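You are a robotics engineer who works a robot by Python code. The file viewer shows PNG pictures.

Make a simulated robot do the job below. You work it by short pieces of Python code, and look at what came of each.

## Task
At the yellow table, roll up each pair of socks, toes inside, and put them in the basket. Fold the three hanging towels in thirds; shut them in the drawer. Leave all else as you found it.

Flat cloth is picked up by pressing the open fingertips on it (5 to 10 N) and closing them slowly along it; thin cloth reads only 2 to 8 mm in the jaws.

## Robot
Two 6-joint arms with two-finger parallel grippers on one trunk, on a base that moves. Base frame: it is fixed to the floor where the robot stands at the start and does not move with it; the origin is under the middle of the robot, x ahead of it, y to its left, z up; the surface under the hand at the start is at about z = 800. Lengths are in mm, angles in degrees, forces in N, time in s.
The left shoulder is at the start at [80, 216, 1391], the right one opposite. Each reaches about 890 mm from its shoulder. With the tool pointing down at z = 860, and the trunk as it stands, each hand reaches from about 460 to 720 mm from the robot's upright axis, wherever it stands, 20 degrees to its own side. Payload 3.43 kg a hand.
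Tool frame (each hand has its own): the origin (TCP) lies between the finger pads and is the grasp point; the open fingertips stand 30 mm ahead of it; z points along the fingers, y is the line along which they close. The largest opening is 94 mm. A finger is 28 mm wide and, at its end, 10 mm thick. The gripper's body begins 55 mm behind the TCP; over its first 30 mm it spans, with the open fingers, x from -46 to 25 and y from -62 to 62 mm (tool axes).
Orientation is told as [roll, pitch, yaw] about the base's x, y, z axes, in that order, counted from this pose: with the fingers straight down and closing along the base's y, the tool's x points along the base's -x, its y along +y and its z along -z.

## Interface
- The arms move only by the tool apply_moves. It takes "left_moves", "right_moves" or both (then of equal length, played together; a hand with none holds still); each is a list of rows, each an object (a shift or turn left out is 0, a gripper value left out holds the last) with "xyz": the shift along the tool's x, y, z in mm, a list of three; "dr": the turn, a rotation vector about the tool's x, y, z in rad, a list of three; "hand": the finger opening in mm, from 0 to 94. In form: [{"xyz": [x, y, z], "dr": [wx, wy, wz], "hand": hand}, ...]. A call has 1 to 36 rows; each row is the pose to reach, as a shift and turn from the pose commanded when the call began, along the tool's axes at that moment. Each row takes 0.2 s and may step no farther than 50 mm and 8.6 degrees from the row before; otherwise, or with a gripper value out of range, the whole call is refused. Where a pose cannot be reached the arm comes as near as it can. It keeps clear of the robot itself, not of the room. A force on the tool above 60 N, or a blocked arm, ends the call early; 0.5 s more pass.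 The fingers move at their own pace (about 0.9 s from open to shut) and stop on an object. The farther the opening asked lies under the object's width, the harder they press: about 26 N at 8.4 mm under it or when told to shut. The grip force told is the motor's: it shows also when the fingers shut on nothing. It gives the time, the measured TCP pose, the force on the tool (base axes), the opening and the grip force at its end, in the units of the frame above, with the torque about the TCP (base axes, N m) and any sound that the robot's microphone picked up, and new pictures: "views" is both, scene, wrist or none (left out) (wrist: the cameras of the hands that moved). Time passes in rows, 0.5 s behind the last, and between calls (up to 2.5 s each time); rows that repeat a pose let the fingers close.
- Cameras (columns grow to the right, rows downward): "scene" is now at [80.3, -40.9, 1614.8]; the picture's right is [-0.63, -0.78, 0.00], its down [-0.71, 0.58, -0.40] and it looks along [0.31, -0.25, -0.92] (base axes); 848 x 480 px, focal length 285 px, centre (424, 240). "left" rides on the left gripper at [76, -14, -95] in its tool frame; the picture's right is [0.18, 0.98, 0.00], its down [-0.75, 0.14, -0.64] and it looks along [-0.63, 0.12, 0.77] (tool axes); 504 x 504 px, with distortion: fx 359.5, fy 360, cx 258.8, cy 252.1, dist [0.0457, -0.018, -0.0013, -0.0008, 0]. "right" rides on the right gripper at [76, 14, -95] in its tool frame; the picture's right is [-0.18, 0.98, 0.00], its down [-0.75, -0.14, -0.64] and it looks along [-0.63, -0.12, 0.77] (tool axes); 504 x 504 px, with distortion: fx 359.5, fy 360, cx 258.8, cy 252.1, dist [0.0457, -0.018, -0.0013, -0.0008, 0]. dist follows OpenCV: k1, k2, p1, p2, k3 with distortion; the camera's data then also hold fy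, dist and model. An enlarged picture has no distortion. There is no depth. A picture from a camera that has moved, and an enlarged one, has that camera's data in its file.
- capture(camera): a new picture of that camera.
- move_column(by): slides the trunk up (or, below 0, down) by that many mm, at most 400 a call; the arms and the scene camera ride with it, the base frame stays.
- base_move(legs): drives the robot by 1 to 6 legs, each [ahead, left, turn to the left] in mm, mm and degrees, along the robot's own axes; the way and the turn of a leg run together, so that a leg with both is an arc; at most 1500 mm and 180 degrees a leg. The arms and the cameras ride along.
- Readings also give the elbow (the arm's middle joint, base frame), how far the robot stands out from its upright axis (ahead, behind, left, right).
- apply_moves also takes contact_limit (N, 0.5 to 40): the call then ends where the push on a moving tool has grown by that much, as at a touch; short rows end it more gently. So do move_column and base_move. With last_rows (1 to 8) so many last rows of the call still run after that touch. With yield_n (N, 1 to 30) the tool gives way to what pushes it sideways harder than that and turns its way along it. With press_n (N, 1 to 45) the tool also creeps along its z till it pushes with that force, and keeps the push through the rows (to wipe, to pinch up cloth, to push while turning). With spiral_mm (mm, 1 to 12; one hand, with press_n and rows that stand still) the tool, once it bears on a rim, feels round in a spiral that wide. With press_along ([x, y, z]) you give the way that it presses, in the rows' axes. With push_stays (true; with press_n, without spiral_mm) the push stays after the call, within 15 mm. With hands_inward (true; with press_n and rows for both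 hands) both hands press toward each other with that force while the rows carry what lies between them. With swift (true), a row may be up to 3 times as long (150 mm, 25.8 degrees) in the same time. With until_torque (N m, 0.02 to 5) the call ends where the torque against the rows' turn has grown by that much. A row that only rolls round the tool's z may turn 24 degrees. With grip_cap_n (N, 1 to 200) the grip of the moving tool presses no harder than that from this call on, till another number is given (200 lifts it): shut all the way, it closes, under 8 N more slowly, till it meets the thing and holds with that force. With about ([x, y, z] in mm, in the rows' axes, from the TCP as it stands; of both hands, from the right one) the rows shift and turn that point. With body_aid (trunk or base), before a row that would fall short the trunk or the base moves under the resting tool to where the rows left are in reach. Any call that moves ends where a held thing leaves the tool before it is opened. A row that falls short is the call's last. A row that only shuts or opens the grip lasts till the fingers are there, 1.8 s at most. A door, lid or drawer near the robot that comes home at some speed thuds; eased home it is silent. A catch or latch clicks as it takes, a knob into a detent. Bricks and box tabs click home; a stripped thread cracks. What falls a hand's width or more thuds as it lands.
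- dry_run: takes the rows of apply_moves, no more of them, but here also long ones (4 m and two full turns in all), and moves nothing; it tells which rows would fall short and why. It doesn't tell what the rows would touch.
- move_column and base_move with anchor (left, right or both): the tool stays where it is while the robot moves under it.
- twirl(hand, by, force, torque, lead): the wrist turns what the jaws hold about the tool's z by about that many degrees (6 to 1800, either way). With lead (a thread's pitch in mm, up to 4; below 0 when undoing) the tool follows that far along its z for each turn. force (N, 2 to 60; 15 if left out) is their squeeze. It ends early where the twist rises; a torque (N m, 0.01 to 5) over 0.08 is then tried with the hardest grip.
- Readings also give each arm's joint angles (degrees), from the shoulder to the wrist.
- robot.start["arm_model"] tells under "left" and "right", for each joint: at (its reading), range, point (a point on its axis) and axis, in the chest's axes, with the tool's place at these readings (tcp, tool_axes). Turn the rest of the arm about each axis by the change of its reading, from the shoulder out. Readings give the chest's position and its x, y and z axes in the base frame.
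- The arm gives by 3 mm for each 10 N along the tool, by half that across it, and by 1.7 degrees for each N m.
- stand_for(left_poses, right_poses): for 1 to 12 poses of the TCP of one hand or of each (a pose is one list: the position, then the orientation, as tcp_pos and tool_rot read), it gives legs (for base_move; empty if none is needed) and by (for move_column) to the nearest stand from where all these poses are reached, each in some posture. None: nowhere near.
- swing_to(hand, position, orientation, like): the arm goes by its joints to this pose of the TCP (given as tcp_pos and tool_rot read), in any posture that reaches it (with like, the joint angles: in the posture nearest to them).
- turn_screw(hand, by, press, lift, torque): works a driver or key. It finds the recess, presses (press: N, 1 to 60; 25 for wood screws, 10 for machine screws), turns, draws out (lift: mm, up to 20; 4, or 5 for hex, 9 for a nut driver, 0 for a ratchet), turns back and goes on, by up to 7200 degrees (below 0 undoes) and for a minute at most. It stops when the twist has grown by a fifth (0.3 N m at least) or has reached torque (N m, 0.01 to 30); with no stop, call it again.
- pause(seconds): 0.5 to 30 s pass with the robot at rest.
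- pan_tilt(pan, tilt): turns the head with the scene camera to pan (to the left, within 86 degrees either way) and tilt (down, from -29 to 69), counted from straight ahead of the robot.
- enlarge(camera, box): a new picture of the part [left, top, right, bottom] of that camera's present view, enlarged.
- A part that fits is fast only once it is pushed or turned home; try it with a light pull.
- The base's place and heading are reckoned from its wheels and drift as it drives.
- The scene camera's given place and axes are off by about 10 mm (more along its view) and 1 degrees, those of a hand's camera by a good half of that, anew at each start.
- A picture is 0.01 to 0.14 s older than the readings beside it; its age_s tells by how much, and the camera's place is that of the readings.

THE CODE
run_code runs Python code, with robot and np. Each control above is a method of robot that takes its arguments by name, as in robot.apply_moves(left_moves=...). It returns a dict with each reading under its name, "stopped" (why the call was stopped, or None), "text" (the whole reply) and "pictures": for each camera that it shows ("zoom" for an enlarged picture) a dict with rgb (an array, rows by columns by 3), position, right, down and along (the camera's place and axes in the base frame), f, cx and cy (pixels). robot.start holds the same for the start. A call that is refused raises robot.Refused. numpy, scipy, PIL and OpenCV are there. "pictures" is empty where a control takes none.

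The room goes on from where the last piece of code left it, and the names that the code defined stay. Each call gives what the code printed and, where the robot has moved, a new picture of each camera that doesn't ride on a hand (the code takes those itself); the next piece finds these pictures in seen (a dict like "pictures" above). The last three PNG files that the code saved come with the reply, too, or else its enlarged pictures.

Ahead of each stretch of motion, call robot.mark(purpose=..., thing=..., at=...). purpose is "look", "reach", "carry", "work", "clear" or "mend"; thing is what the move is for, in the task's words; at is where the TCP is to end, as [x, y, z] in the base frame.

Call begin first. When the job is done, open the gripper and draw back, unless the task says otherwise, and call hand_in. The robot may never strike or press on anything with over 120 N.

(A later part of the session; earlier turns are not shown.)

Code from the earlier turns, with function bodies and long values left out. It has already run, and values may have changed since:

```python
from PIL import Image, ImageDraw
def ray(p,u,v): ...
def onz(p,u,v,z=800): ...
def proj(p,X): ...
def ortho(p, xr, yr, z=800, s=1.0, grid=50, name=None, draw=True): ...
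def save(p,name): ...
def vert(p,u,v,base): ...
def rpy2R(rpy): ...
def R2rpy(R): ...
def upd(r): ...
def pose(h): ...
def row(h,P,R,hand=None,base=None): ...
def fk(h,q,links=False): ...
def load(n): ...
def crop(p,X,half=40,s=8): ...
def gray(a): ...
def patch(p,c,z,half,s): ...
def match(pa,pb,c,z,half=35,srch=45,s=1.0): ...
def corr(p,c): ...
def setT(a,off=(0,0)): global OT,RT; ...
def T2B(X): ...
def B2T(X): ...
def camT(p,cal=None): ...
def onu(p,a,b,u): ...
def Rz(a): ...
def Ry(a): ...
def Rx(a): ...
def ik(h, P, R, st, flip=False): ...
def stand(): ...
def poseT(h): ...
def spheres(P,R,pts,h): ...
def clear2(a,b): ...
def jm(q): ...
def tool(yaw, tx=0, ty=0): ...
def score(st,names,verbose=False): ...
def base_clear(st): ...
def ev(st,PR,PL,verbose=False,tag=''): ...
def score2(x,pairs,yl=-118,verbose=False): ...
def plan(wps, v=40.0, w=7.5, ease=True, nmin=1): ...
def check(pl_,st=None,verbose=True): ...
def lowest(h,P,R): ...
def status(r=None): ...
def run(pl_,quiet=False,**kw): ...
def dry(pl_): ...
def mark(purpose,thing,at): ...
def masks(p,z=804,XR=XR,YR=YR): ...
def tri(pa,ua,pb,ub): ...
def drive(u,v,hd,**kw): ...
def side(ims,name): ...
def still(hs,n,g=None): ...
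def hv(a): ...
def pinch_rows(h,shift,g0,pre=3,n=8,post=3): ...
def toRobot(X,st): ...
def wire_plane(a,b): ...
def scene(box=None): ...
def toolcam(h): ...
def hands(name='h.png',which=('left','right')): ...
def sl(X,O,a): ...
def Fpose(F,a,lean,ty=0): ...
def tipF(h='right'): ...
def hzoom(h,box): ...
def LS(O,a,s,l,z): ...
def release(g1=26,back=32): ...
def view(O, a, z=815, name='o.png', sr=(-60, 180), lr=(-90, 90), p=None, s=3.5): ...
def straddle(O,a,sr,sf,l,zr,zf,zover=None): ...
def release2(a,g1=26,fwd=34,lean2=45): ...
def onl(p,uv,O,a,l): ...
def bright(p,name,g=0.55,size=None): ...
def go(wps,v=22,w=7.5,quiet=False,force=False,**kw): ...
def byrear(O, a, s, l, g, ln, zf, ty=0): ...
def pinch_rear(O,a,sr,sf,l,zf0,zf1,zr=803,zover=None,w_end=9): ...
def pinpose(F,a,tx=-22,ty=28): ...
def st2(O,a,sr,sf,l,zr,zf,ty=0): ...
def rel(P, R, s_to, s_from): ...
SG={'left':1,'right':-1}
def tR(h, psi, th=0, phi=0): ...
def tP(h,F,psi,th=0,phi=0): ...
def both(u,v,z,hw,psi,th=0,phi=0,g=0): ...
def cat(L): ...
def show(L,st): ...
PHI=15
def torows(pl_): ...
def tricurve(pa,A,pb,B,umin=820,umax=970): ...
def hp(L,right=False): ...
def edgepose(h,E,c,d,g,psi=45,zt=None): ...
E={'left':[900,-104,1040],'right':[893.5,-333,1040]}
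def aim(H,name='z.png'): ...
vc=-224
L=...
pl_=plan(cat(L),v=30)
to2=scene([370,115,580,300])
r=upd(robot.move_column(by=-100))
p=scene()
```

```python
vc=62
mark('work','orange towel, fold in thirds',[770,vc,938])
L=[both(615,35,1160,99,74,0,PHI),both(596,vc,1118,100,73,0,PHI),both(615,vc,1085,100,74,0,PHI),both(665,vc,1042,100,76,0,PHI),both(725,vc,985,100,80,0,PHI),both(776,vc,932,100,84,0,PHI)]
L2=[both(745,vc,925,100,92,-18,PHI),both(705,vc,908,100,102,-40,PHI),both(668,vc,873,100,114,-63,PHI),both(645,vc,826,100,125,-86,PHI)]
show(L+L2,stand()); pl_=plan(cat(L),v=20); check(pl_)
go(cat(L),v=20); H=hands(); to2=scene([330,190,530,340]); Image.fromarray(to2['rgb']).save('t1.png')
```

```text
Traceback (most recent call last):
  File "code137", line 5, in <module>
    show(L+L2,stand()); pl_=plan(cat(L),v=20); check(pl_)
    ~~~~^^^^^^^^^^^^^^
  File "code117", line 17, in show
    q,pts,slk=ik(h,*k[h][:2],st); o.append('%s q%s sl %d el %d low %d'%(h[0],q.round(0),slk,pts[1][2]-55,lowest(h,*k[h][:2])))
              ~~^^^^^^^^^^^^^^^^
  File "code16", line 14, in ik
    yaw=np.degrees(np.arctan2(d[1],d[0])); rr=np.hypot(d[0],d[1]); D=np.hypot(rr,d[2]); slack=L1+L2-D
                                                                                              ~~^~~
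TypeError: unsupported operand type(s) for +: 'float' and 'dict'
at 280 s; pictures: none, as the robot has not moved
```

```python
Larc=L2; L2=np.hypot(317.6,37)
show(L+Larc,stand()); pl_=plan(cat(L),v=20); check(pl_)
go(cat(L),v=20); H=hands(); to2=scene([330,190,530,340]); Image.fromarray(to2['rgb']).save('t1.png')
```

```text
l q[  14.   11.  137.   81. -102.  147.] sl 362 el 916 low 1137 | r q[  24.   12.  135.   88. -106.  146.] sl 354 el 917 low 1137
l q[  21.    4.  136.   83. -104.  138.] sl 359 el 905 low 1095 | r q[  21.    2.  138.   82. -103.  139.] sl 367 el 903 low 1095
l q[  19.    3.  129.   81. -103.  131.] sl 324 el 904 low 1062 | r q[  19.    1.  131.   80. -102.  131.] sl 332 el 903 low 1062
l q[  17.    7.  115.   79. -101.  121.] sl 255 el 909 low 1019 | r q[  17.    6.  117.   78. -100.  121.] sl 263 el 907 low 1019
l q[ 14.  15.  93.  77. -99. 107.] sl 163 el 924 low 962 | r q[ 14.  14.  95.  77. -98. 108.] sl 170 el 921 low 962
l q[ 12.  25.  68.  75. -98.  92.] sl 79 el 953 low 909 | r q[ 13.  24.  71.  75. -97.  93.] sl 86 el 948 low 909
l q[  13.   22.   72.   76. -102.   73.] sl 90 el 942 low 885 | r q[  13.   21.   74.   76. -101.   74.] sl 97 el 938 low 885
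l q[  13.   17.   80.   72. -105.   51.] sl 116 el 927 low 864 | r q[  14.   15.   82.   72. -104.   52.] sl 123 el 924 low 864
l q[  13.    9.   91.   63. -104.   27.] sl 153 el 911 low 846 | r q[  13.    7.   93.   63. -102.   28.] sl 159 el 909 low 846
l q[ 12.  -2.  99.  55. -92.   2.] sl 186 el 901 low 821 | r q[ 12.  -3. 101.  55. -91.   3.] sl 191 el 900 low 821
left rows 21 joint margins [86. 69. 10. 80. 11. 22.] slack 79 elbow low 904 body low 909
right rows 21 joint margins [81. 67.  9. 73.  7. 24.] slack 86 elbow low 903 body low 909
arm-arm 189
l T [773.7 191.2 939.6] z [0.1, -0.96, -0.25] F [0.8, 1.0, 0.6] w 3.1 gf 26.5 q [ 13.  25.  69.  76. -98.  92.]
r T [772.9 -66.5 939.3] z [0.1, 0.96, -0.26] F [-1.1, 0.3, 3.6] w 2.9 gf 25.4 q [ 12.  24.  71.  76. -97.  93.]
t 286.3 stand [ 180.6   55.3    0.8 1319.3]
  > left joints allow a turn about the tool's z of: [260.0, -80.0]
  > right joints allow a turn about the tool's z of: [80.0, -260.0]
at 287 s; pictures: scene, h.png, t1.png
```

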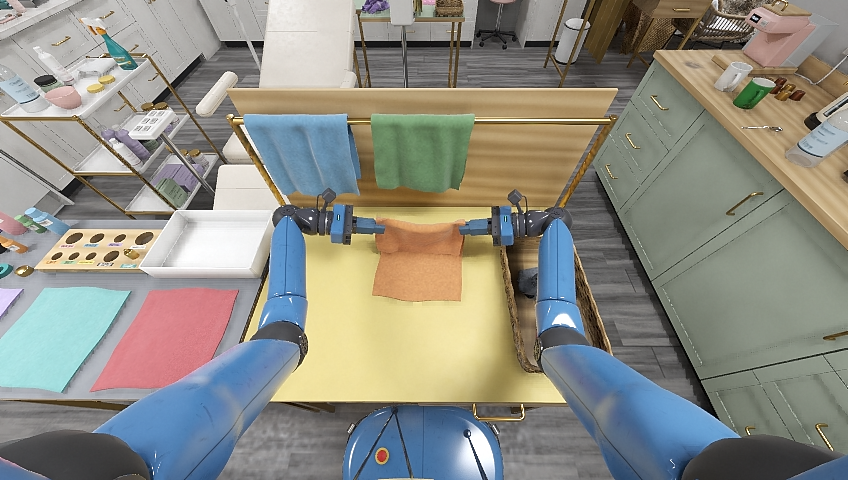

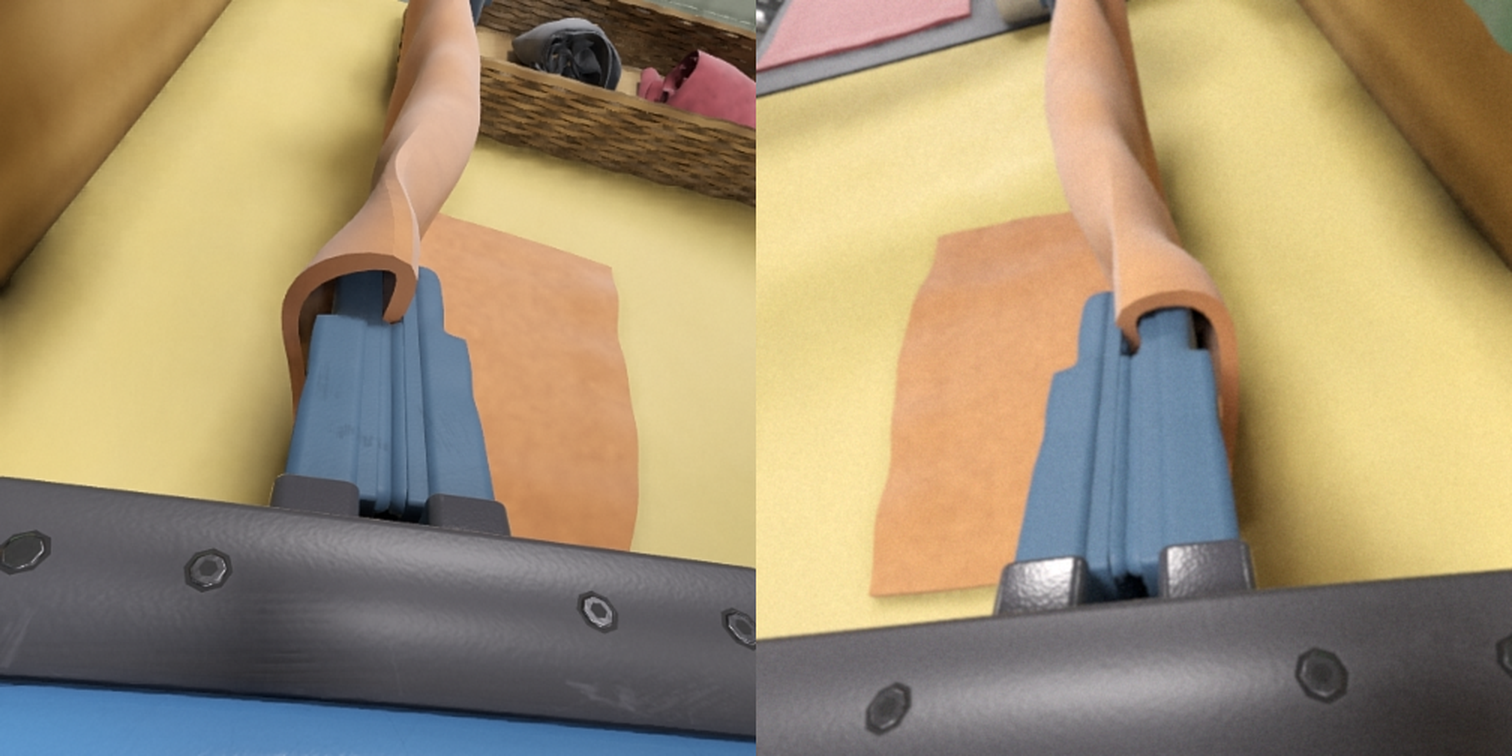

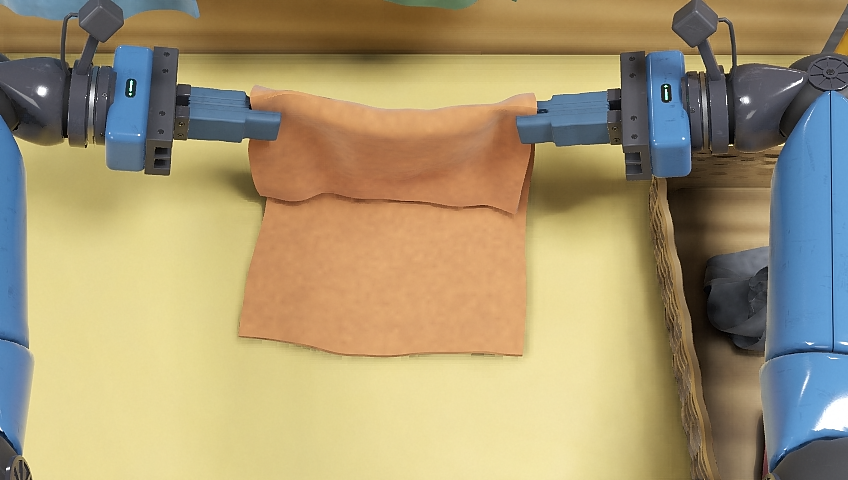

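```python
print('C end',[onz(to2,*uv,804).round(0) for uv in((240,336),(350,355),(440,352),(523,354))], onz(H['left'],611/1.5,267/1.5,804).round(0), onz(H['right'],(871-756)/1.5,595/1.5,804).round(0), onz(H['right'],(938-756)/1.5,237/1.5,804).round(0))
print('A hem',[onz(to2,*uv,814).round(0) for uv in((262,196),(290,203),(330,193),(420,203),(514,214))])
print('C side',[onz(to2,*uv,804).round(0) for uv in((265,205),(527,215))])
zl=hzoom('left',[325,0,504,100]); bright(zl,'z.png',g=0.6,size=(1008,1008))
```

```text
C end [array([638., 195., 804.]), array([622., 100., 804.]), array([626.,  23., 804.]), array([625., -48., 804.])] [623. -43. 804.] [625. -46. 804.] [635. 206. 804.]
A hem [array([775., 189., 814.]), array([767., 162., 814.]), array([779., 125., 814.]), array([769.,  41., 814.]), array([758., -47., 814.])]
C side [array([771., 187., 804.]), array([763., -60., 804.])]
at 287 s; pictures: z.png
```

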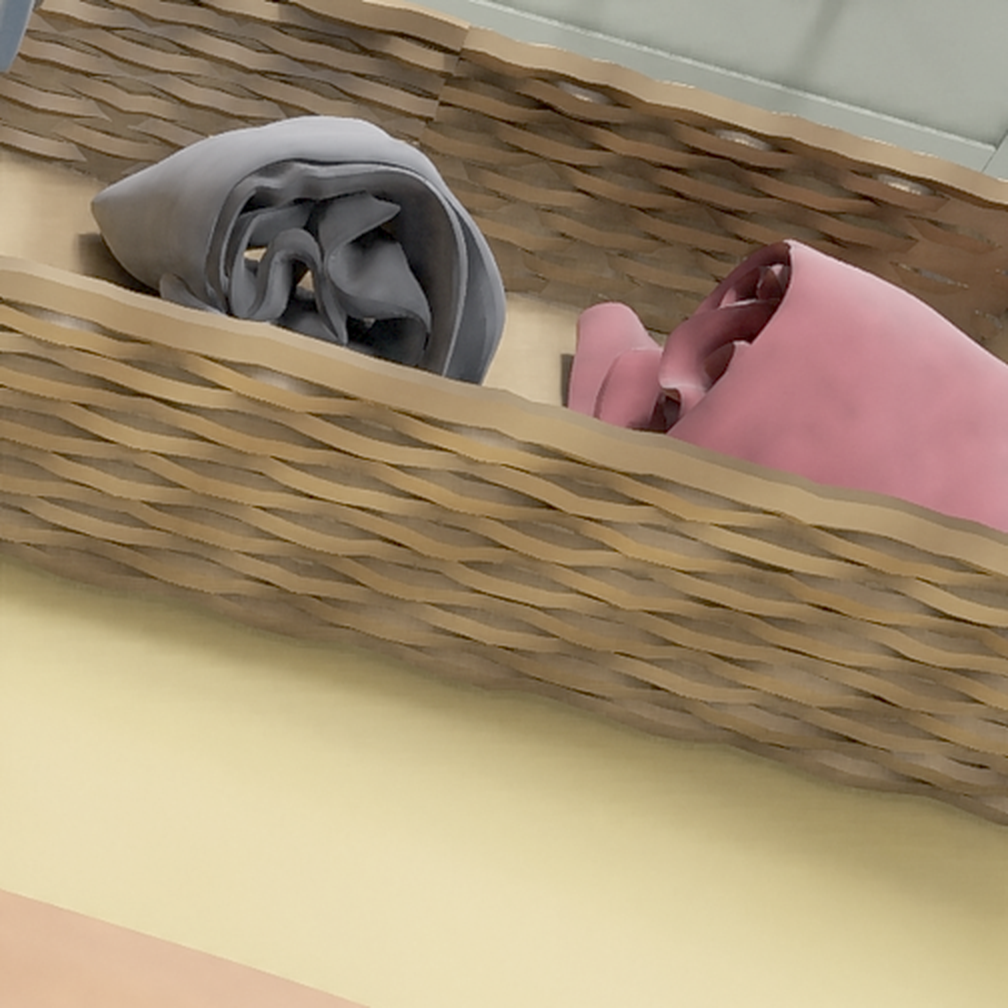

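```python
def both2(u,v,z,hw,psi,th,du=0,g=0):
    return {h:(*tP(h,[u+SG[h]*du,v+SG[h]*hw,z],psi,th,PHI),g) for h in SG}
mark('work','orange towel, fold in thirds',[645,72,836])
L=[both2(744,64,927,101,92,-17,1),both2(700,67,905,101,102,-40,2),both2(667,70,866,101,114,-63,3),both2(653,72,821,101,123,-86,3)]
check(plan(cat(L),v=18)); go(cat(L),v=18); H=hands(); to2=scene([330,190,530,340]); Image.fromarray(to2['rgb']).save('t1.png')
```

```text
left rows 14 joint margins [93. 66. 52. 88.  9. 84.] slack 81 elbow low 902 body low 813
right rows 14 joint margins [94. 63. 49. 88. 11. 83.] slack 89 elbow low 900 body low 813
arm-arm 194
l T [648.6 198.3 838. ] z [0.22, -0.8, -0.55] F [0.9, 0.7, 1.1] w 3.1 gf 25.9 q [ 14.   0.  96.  57. -93.   0.]
r T [643.9 -53.7 839.6] z [0.22, 0.8, -0.56] F [0.6, 1.7, 9.4] w 2.8 gf 25.6 q [ 10.  -2.  99.  56. -89.   3.]
t 290.1 stand [ 179.9   55.9    0.8 1319.3]
  > left joints allow a turn about the tool's z of: [170.0, -170.0]
  > right joints allow a turn about the tool's z of: [170.0, -170.0]
at 290 s; pictures: scene, h.png, t1.png
```

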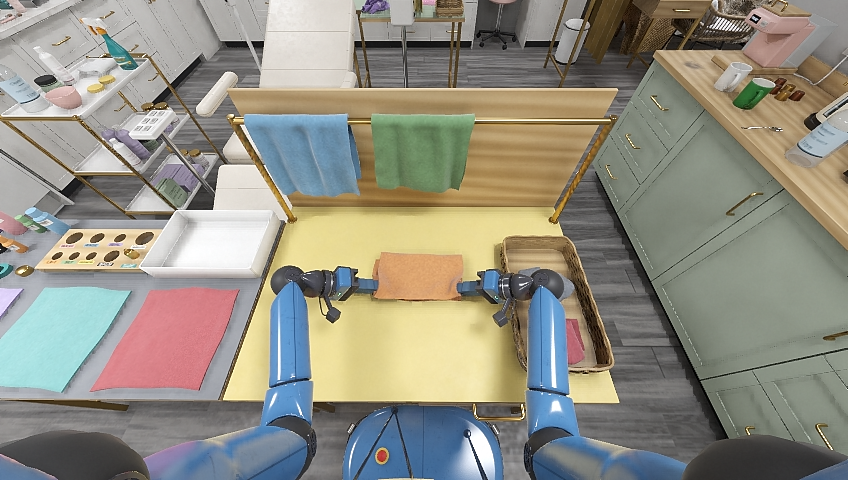

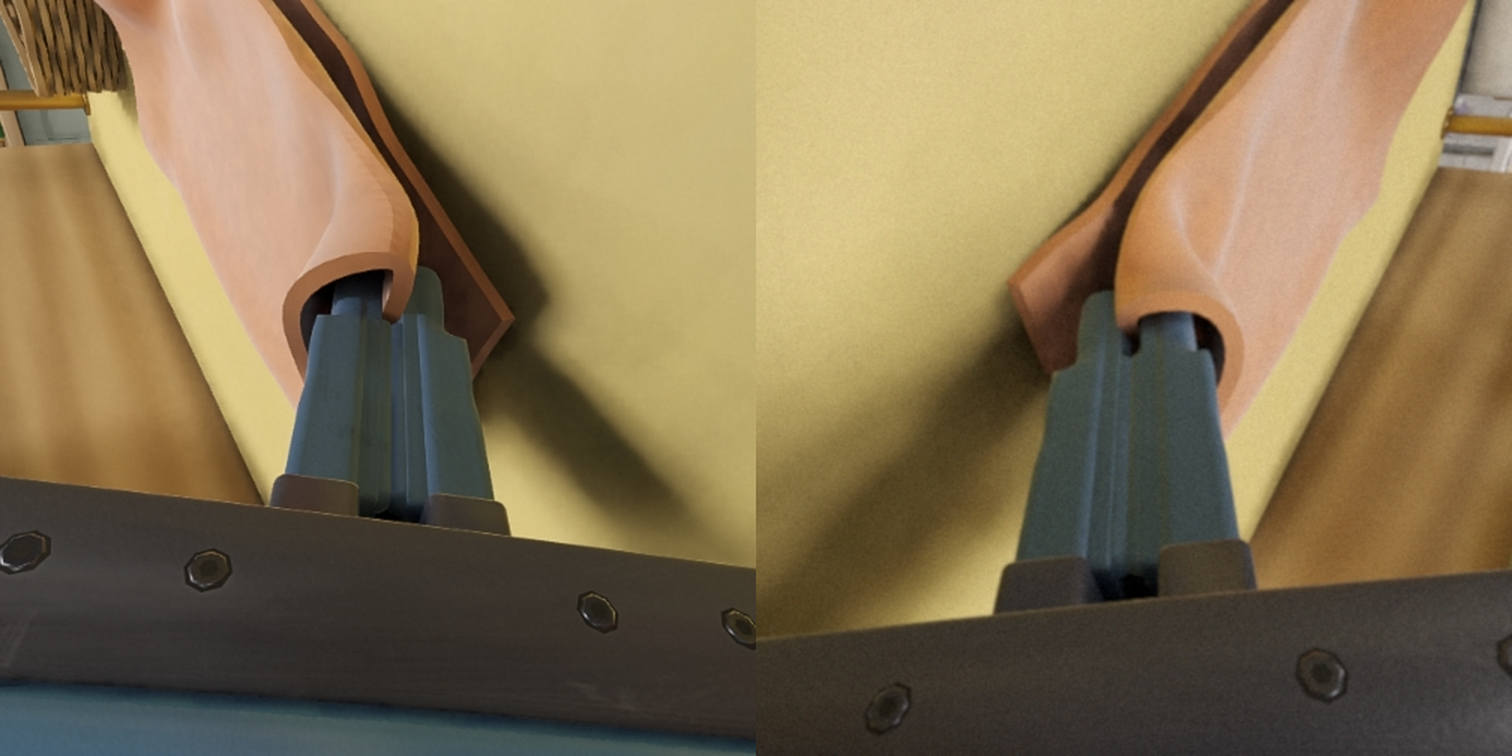

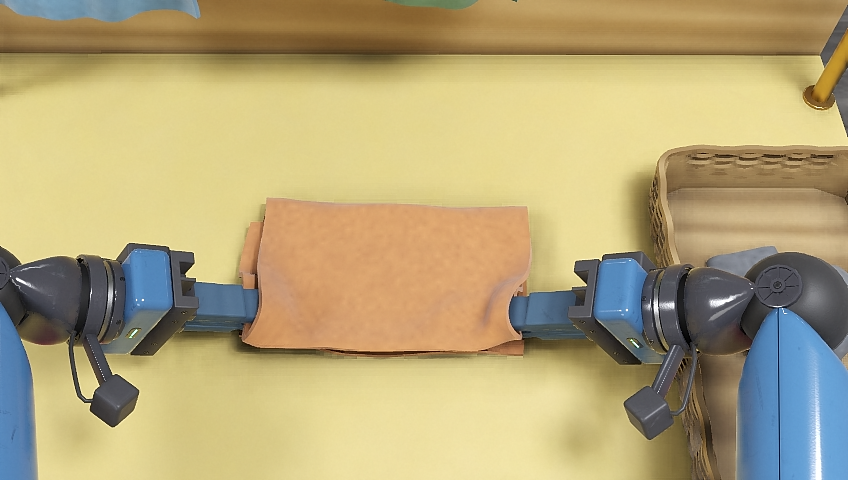

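```python
zs3=scene([362,243,477,310]); bright(zs3,'z2.png',g=0.9)
ortho(zs3,(590,810),(-90,240),z=812,s=3.5,grid=20,name='o.png')
print(onz(H['left'],513/1.5,320/1.5,806),tri(H['left'],(513/1.5,320/1.5),to2,(240,336)),tri(H['right'],((1009-756)/1.5,283/1.5),to2,(523,354)))
```

```text
[638.1 200.9 806. ] (array([641. , 197.6, 800.7]), np.float64(3.4604837351106816)) (array([625. , -47.5, 802.6]), np.float64(0.8406802847039548))
at 290 s; pictures: z2.png, o.png
```

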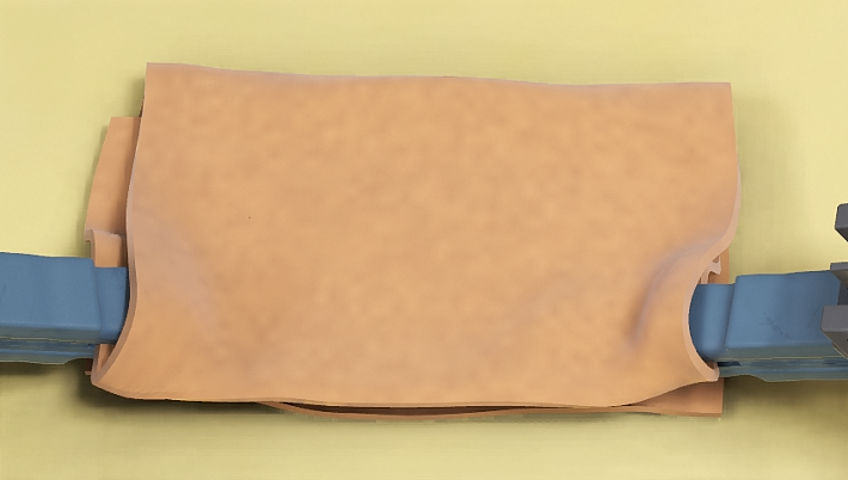

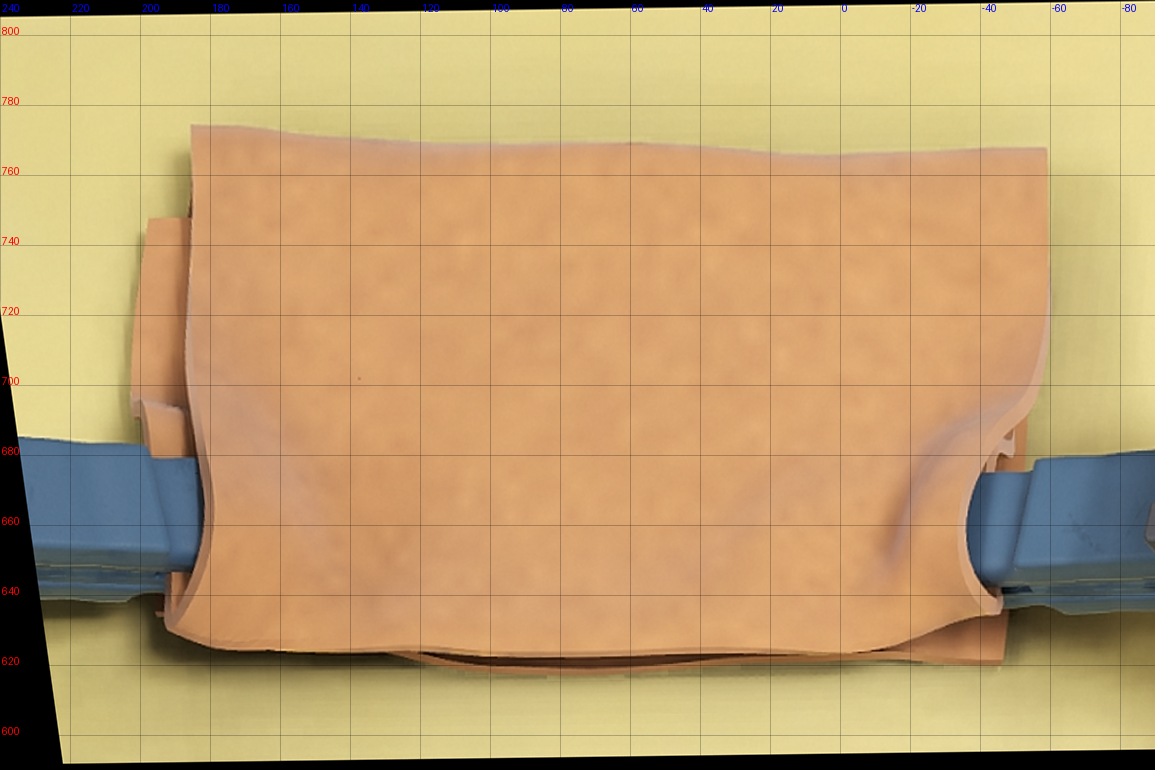

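```python
mark('clear','orange towel',[655,72,870])
L=[both2(653,72,824,101,125,-86,3,13),both2(653,72,826,101,127,-86,3,13),both2(653,72,827,108,129,-86,3,13),both2(653,72,829,120,132,-86,3,13),both2(654,72,834,136,133,-84,3,13),both2(658,72,848,152,131,-80,3,16),both2(666,72,870,160,126,-73,3,22)]
check(cat(L)); run(cat(L)); H=hands(); zs3=scene([362,243,477,310]); ortho(zs3,(590,810),(-90,240),z=812,s=3.5,grid=20,name='o.png')
```

```text
left rows 7 joint margins [ 88.  66.  46. 109.   5. 159.] slack 166 elbow low 902 body low 819
right rows 7 joint margins [ 90.  63.  43. 109.   7. 156.] slack 183 elbow low 900 body low 819
arm-arm 193
l T [665.7 255.6 888.4] z [0.08, -0.78, -0.62] F [-0.1, 0.1, 1.2] w 22.1 gf 0.0 q [  20.   10.   95.   54. -110.   13.]
r T [ 659.5 -111.7  885.1] z [0.08, 0.79, -0.6] F [-0.9, 0.4, 2.9] w 21.8 gf 0.1 q [  17.    7.   98.   55. -107.   16.]
t 292.8 stand [ 179.9   55.4    0.8 1319.3]
  > left joints allow a turn about the tool's z of: [180.0, -150.0]
  > right joints allow a turn about the tool's z of: [150.0, -180.0]
at 293 s; pictures: scene, h.png, o.png
```

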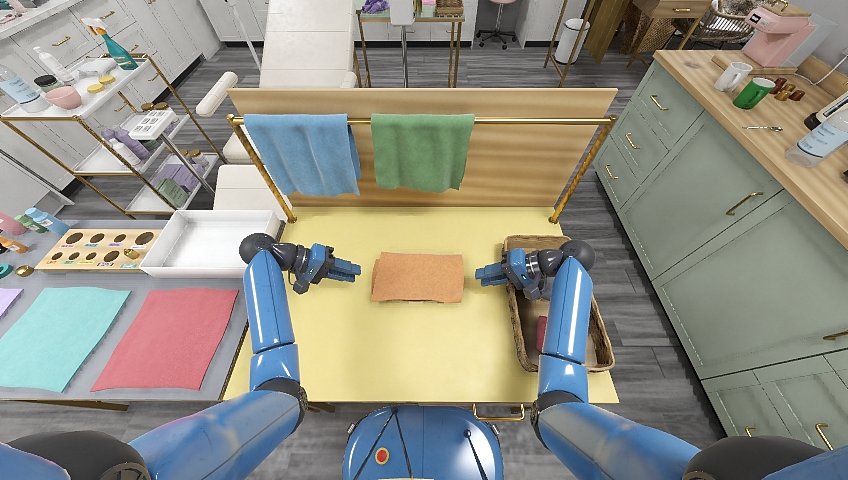

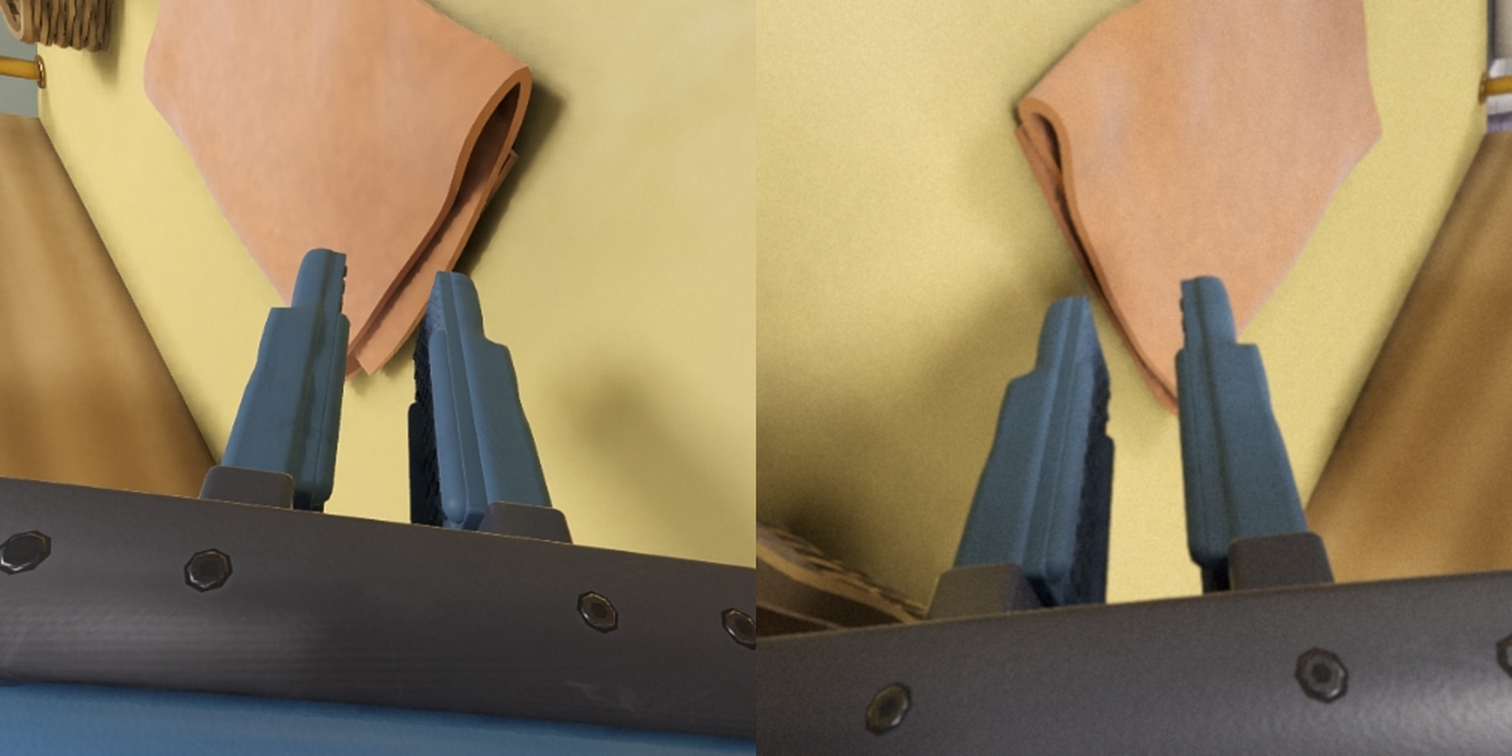

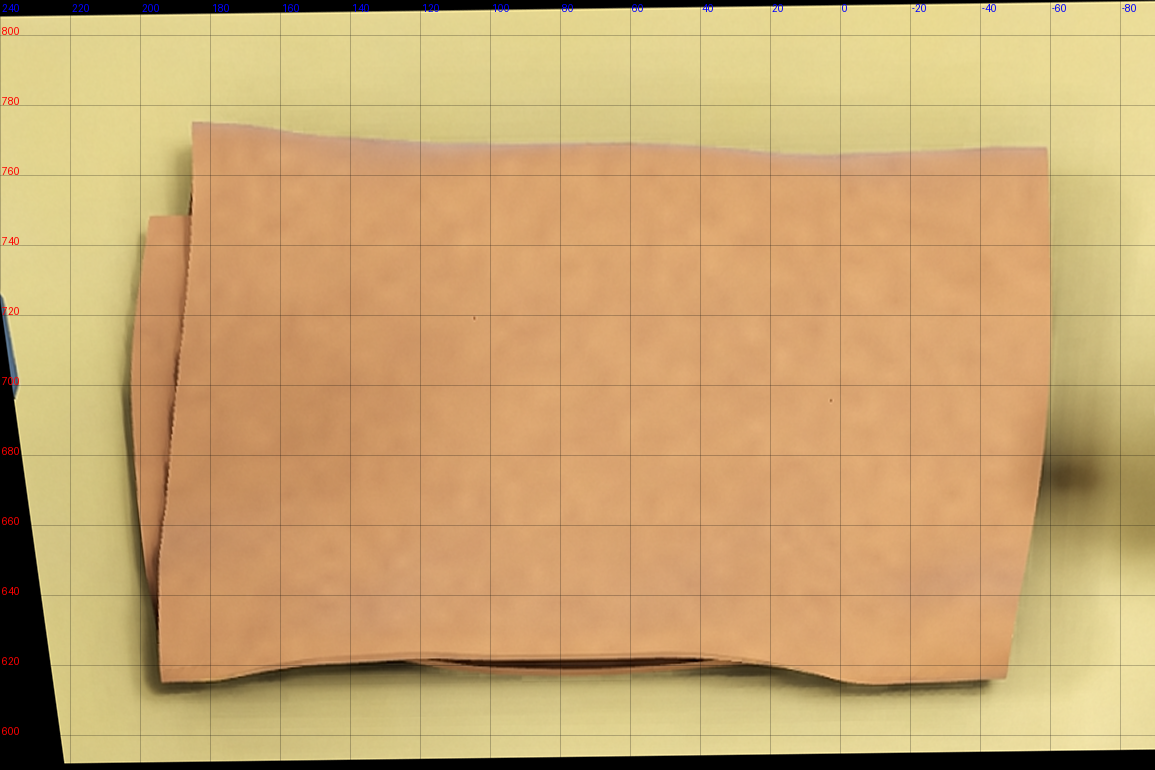

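```python
tg=scene([345,100,500,205]); Image.fromarray(tg['rgb']).save('t1.png')
tb1=scene([215,100,385,230]); Image.fromarray(tb1['rgb']).save('t2.png')
mark('reach','green towel',[872,190,1085])
L=[both2(730,70,975,170,92,-38,0,34),both2(815,70,1125,178,48,0,0,42)]
show(L,stand()); check(plan(cat(L),v=36,w=8.2)); go(cat(L),v=36,w=8.2); H=hands()
```

```text
l q[  23.   21.   81.   80. -108.   60.] sl 119 el 939 low 921 | r q[  22.   18.   85.   80. -106.   62.] sl 133 el 932 low 921
l q[ 19.  22. 110.  64. -84. 137.] sl 232 el 943 low 1102 | r q[ 17.  21. 113.  61. -83. 139.] sl 245 el 938 low 1102
left rows 14 joint margins [84. 78. 37. 83.  3. 35.] slack 120 elbow low 917 body low 870
right rows 14 joint margins [85. 75. 34. 83.  6. 33.] slack 133 elbow low 911 body low 865
arm-arm 315
l T [ 795.8  270.4 1132.6] z [0.65, -0.72, -0.25] F [-0.1, 3.0, 4.0] w 42.1 gf 0.0 q [ 20.  22. 110.  64. -84. 137.]
r T [ 796.5 -130.6 1133.1] z [0.65, 0.72, -0.26] F [-1.7, 0.5, 1.8] w 40.6 gf 0.0 q [ 17.  21. 113.  61. -83. 139.]
t 296.1 stand [ 180.3   55.4    0.8 1319.2]
  > left joints allow a turn about the tool's z of: [310.0, -30.0]
  > right joints allow a turn about the tool's z of: [30.0, -310.0]
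at 296 s; pictures: scene, t1.png, t2.png, h.png
```

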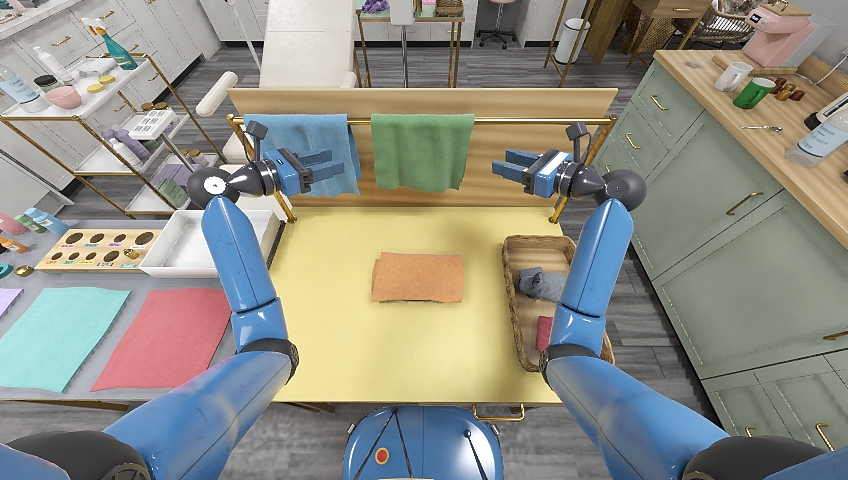

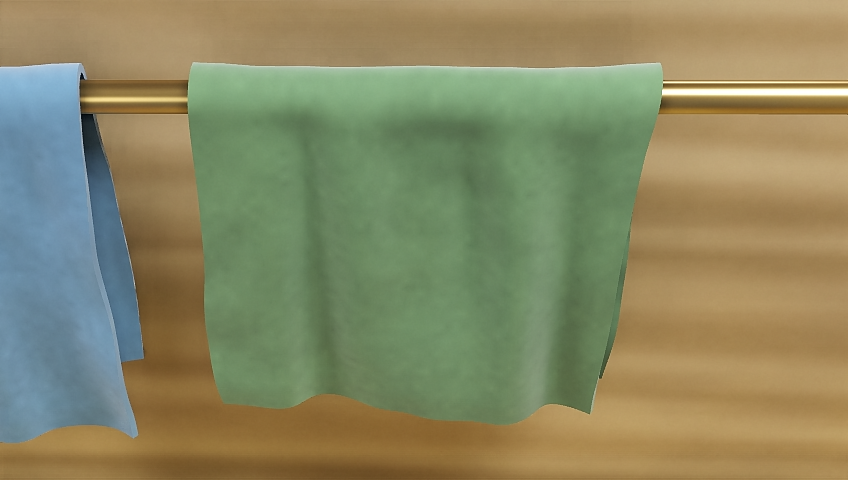

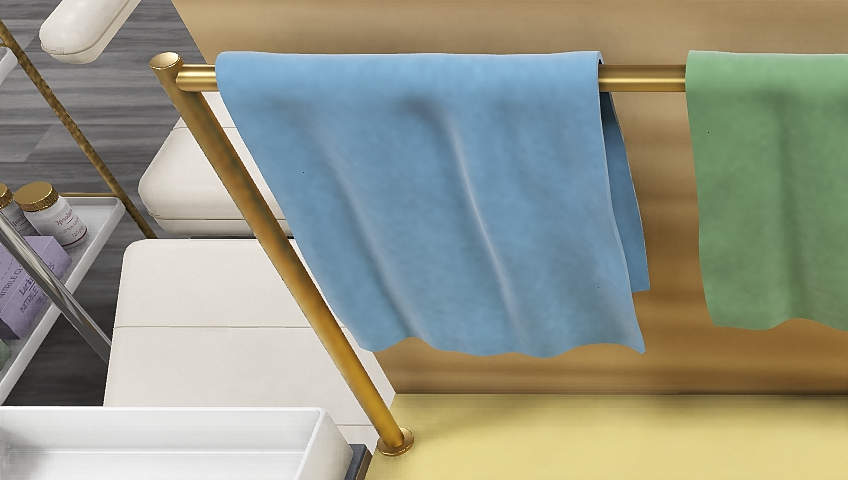

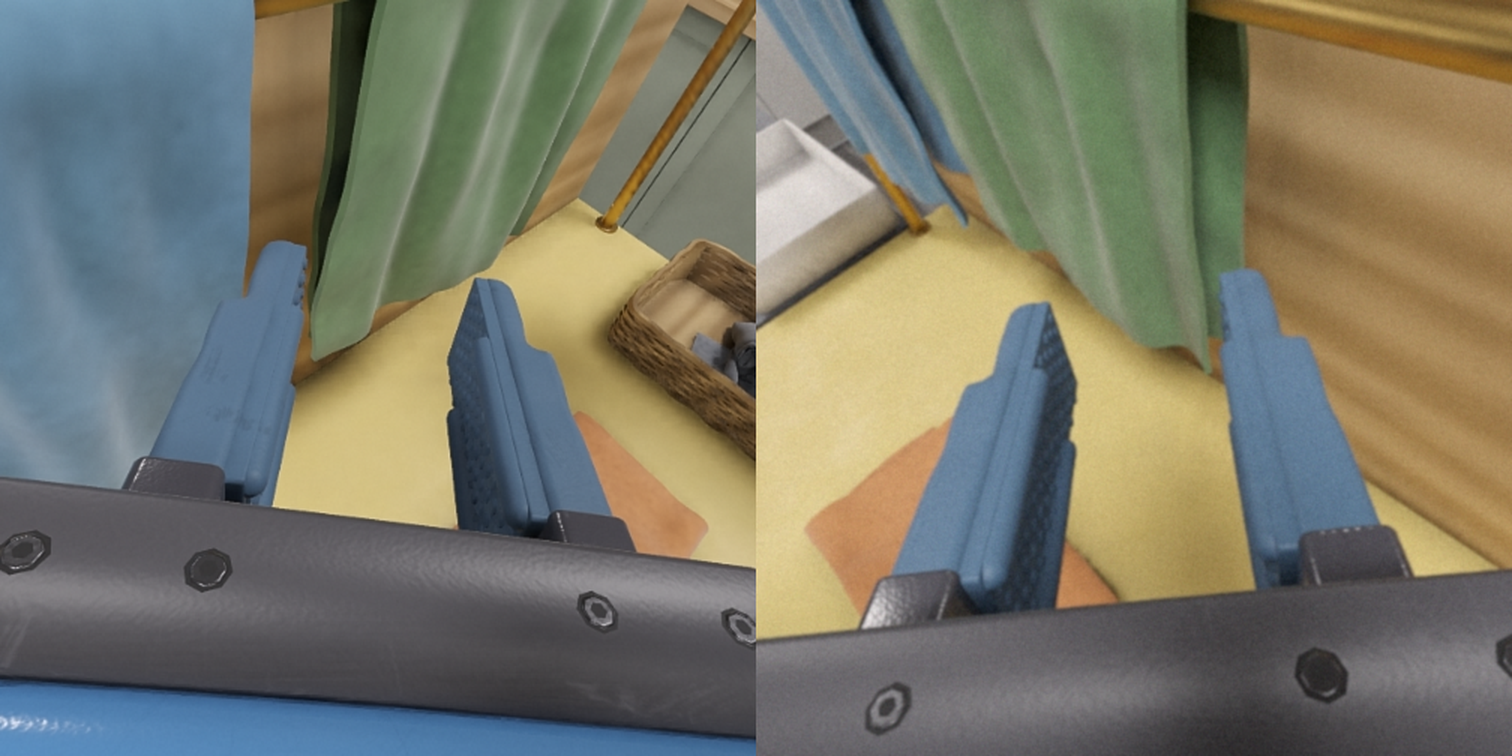

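```python
print('L front',tricurve(tg,[(189,115),(194,160),(201,215),(204,290),(212,360),(224,403)],H['left'],hp([(377,0),(365,70),(355,140),(345,200),(330,255),(314,320),(315,361)])))
print('R front',tricurve(tg,[(657,115),(646,160),(633,212),(617,280),(603,350),(591,414)],H['right'],hp([(1187,10),(1186,100),(1187,170),(1194,240),(1204,310),(1211,373)],True)))
print('corners',tri(tg,(224,403),H['left'],(315/1.5,361/1.5)),tri(tg,(591,414),H['right'],((1211-756)/1.5,373/1.5)))
for h,Ls,r_,v_ in(('left',[(334,20),(329,110),(320,190),(315,240)],False,187),('right',[(1248,60),(1247,150),(1243,260)],True,-47)):
    for uv in hp(Ls,r_):
        o,d=ray(H[h],*uv); print(h,'back edge',(o+d*(v_-o[1])/d[1]).round(0))
print('back R by scene',tricurve(tg,[(632,225),(625,280),(614,340),(601,378)],H['right'],hp([(1248,60),(1247,150),(1243,260),(1240,340)],True)))
print('blue right edge',tricurve(tb1,[(600,100),(607,170),(622,240),(634,310),(645,352)],H['left'],hp([(254,20),(252,120),(248,230),(243,300)])))
print('blue FR',tri(tb1,(645,352),H['right'],((968-756)/1.5,226/1.5)))
```

```text
L front [[ 899.   177.  1153.     6.7]
 [ 897.   178.  1129.     0.1]
 [ 896.   179.  1096.     0.1]
 [ 896.   185.  1046.     0.1]
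 [ 898.   188.   991.     0.1]
 [ 896.   185.   956.     0.1]]
R front [[ 899.   -55.  1156.     2.5]
 [ 896.   -52.  1132.     0. ]
 [ 895.   -49.  1102.     0.1]
 [ 896.   -47.  1056.     0. ]
 [ 898.   -45.  1002.     0. ]
 [ 898.   -43.   948.     2.8]]
corners (array([895.9, 185.3, 955.6]), np.float64(1.5449890714389378)) (array([898.5, -42.8, 949.3]), np.float64(2.6196858288331533))
left back edge [ 906.  187. 1143.]
left back edge [ 904.  187. 1113.]
left back edge [ 905.  187. 1076.]
left back edge [ 905.  187. 1047.]
right back edge [ 936.  -47. 1122.]
right back edge [ 934.  -47. 1085.]
right back edge [ 928.  -47. 1025.]
back R by scene [[ 923.   -55.  1072.     0.1]
 [ 919.   -55.  1036.     0. ]
 [ 916.   -54.   993.     0.1]
 [ 918.   -50.   959.     7.3]]
blue right edge [[ 894.   230.  1152.     0. ]
 [ 890.   235.  1103.     0.1]
 [ 892.   238.  1043.     5.1]
 [ 888.   241.   979.    62.9]
 [ 892.   242.   931.    89.9]]
blue FR (array([888. , 241.5, 940.3]), np.float64(7.781978625563008))
at 296 s; pictures: none, as the robot has not moved
```

```python
E={'left':[896,181.5,1071],'right':[895.5,-48,1071]}; cc={'left':4.5,'right':7}
W={h:[edgepose(h,E[h],cc[h],-26,42,50),edgepose(h,E[h],cc[h],-4,42,50)] for h in E}
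for h in E:
    W[h][0]=(W[h][0][0]+[0,0,7],)+W[h][0][1:]
pl_=plan(W,v=24)
for h in E: pl_[h]+=[edgepose(h,E[h],cc[h]+k,d,42,50) for k,d in((0,5),(2,13),(3,19))]
check(pl_); dry(pl_); run(pl_); H=hands(); to2=scene([345,100,500,205]); Image.fromarray(to2['rgb']).save('t1.png')
```

```text
left rows 9 joint margins [ 89.  88.  39. 100.  32.  37.] slack 151 elbow low 943 body low 1048
right rows 9 joint margins [ 91.  87.  36. 103.  33.  35.] slack 157 elbow low 938 body low 1048
arm-arm 174
dry: every row is in reach
l T [ 879.5  180.4 1078.5] z [0.63, -0.73, -0.26] F [-1.6, 1.1, 3.2] w 42.1 gf 0.0 q [  6.  27.  91.  59. -70. 129.]
r T [ 880.3  -48.3 1077.8] z [0.62, 0.74, -0.26] F [-3.1, 0.0, 3.9] w 40.6 gf 0.1 q [  5.  27.  92.  58. -68. 130.]
t 298.4 stand [ 180.3   55.4    0.8 1319.3]
  > left joints allow a turn about the tool's z of: [300.0, -40.0]
  > right joints allow a turn about the tool's z of: [40.0, -300.0]
at 300 s; pictures: scene, h.png, t1.png
```

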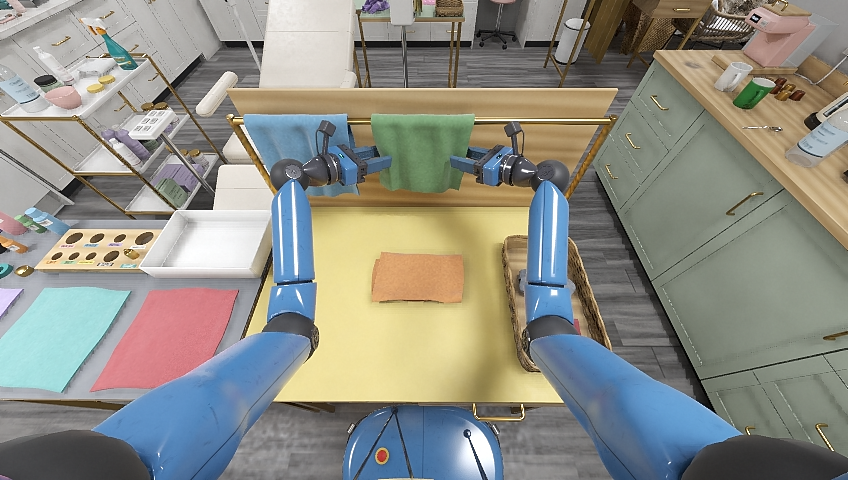

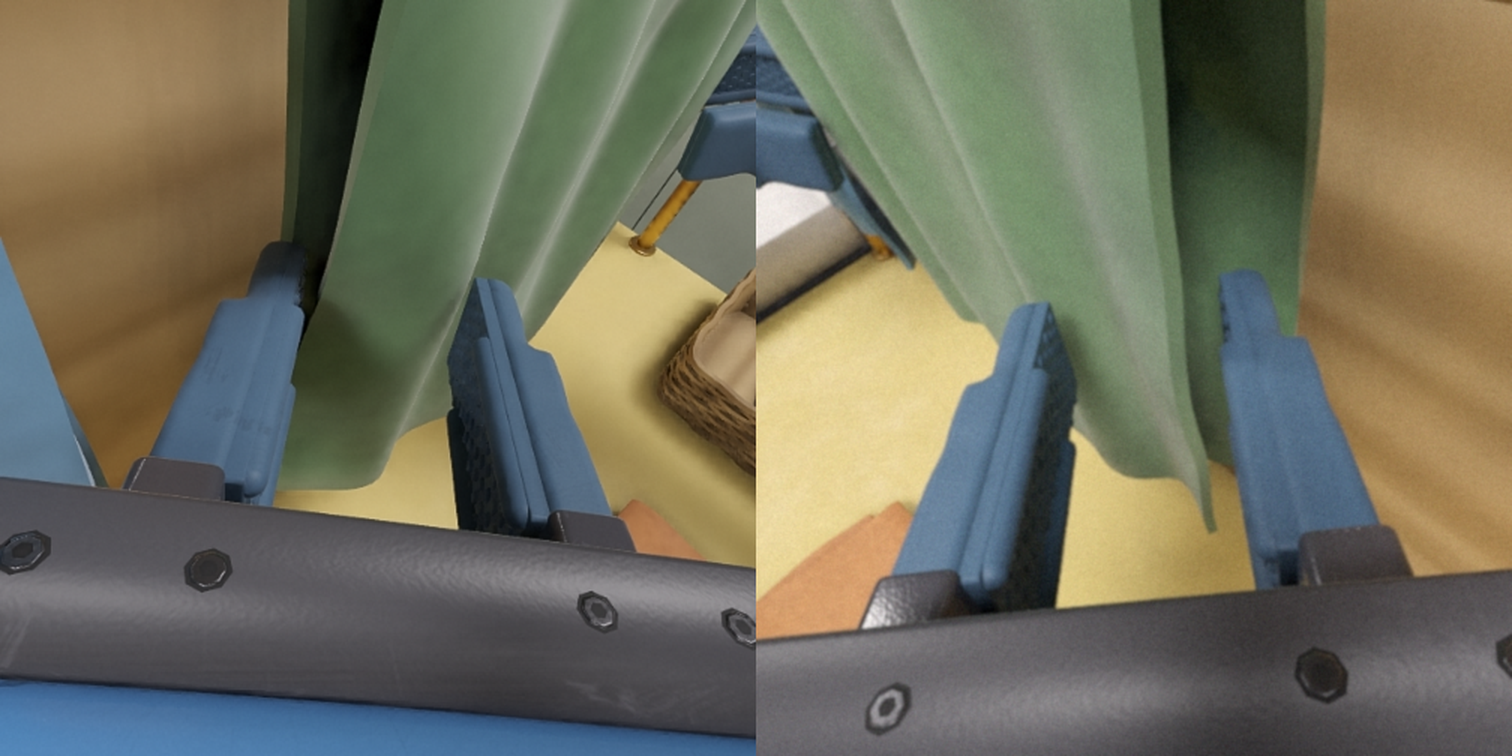

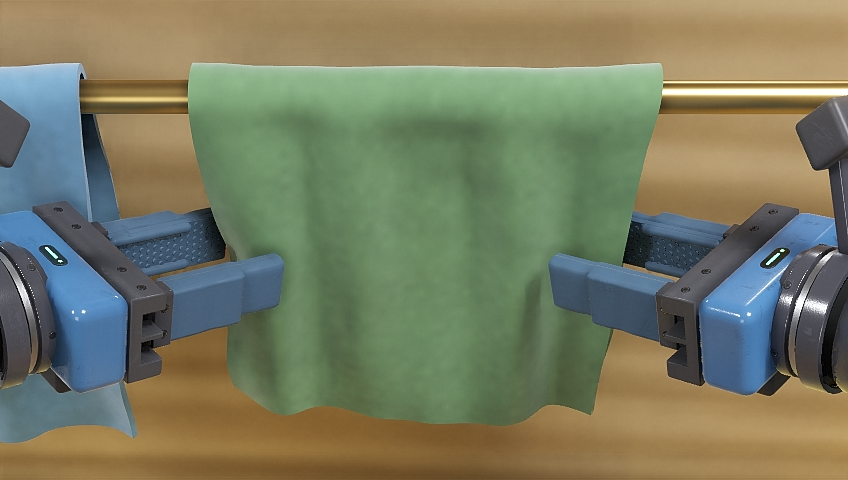

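```python
L={'left':[edgepose('left',E['left'],12,18,52,52),edgepose('left',E['left'],14,18,56,54),edgepose('left',E['left'],14,18,56,54)]}
run(L,quiet=True); H=hands(which=('left',)); to2=scene([345,100,500,205]); Image.fromarray(to2['rgb']).save('t1.png')
```

```text
at 302 s; pictures: scene, h.png, t1.png
```

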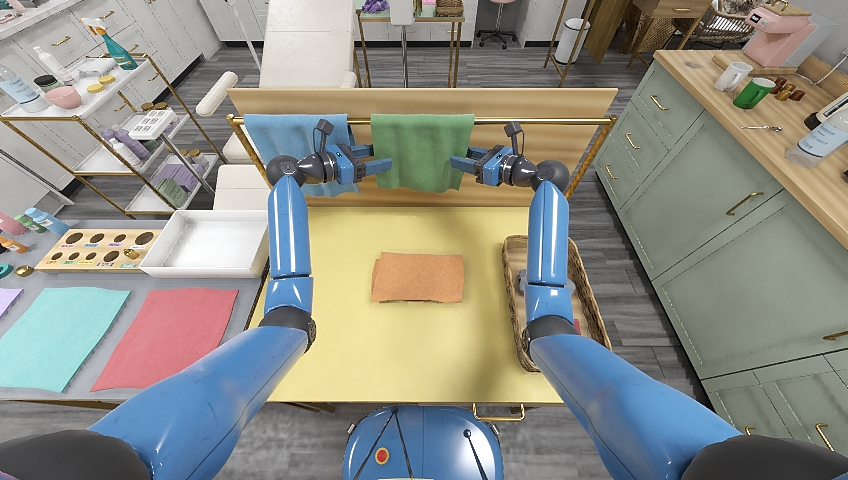

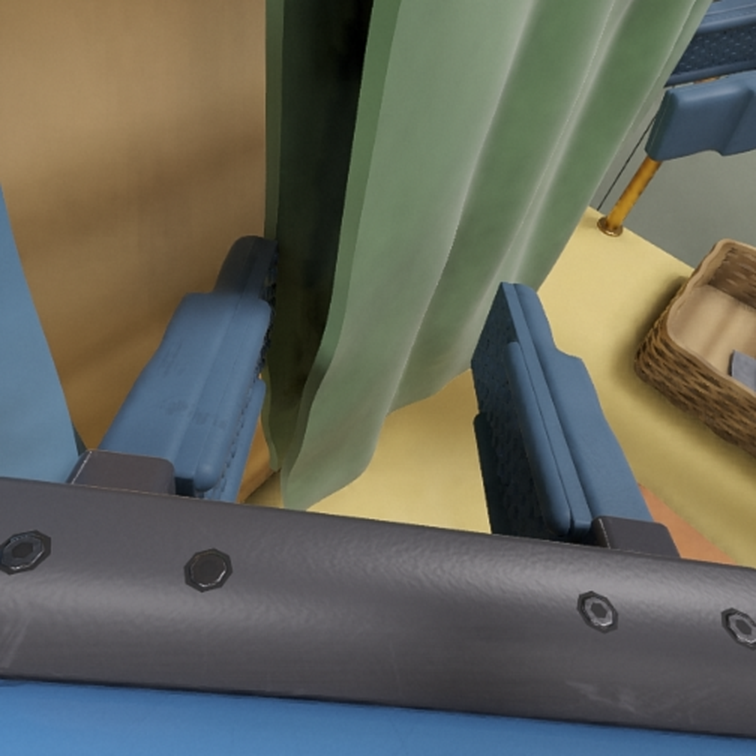

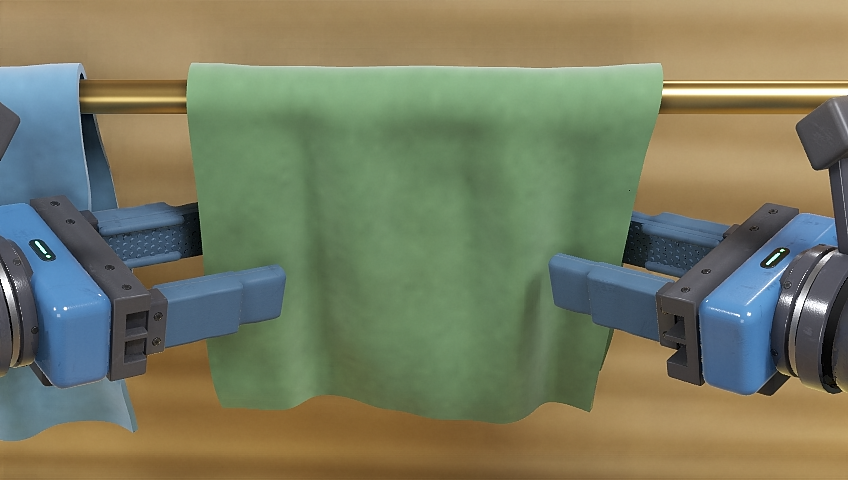

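```python
zl=hzoom('left',[120,110,270,340]); bright(zl,'z.png',g=0.55,size=(1008,1008))
zs3=scene([362,135,402,165]); bright(zs3,'z2.png',g=0.6)
```

```text
at 303 s; pictures: z.png, z2.png
```

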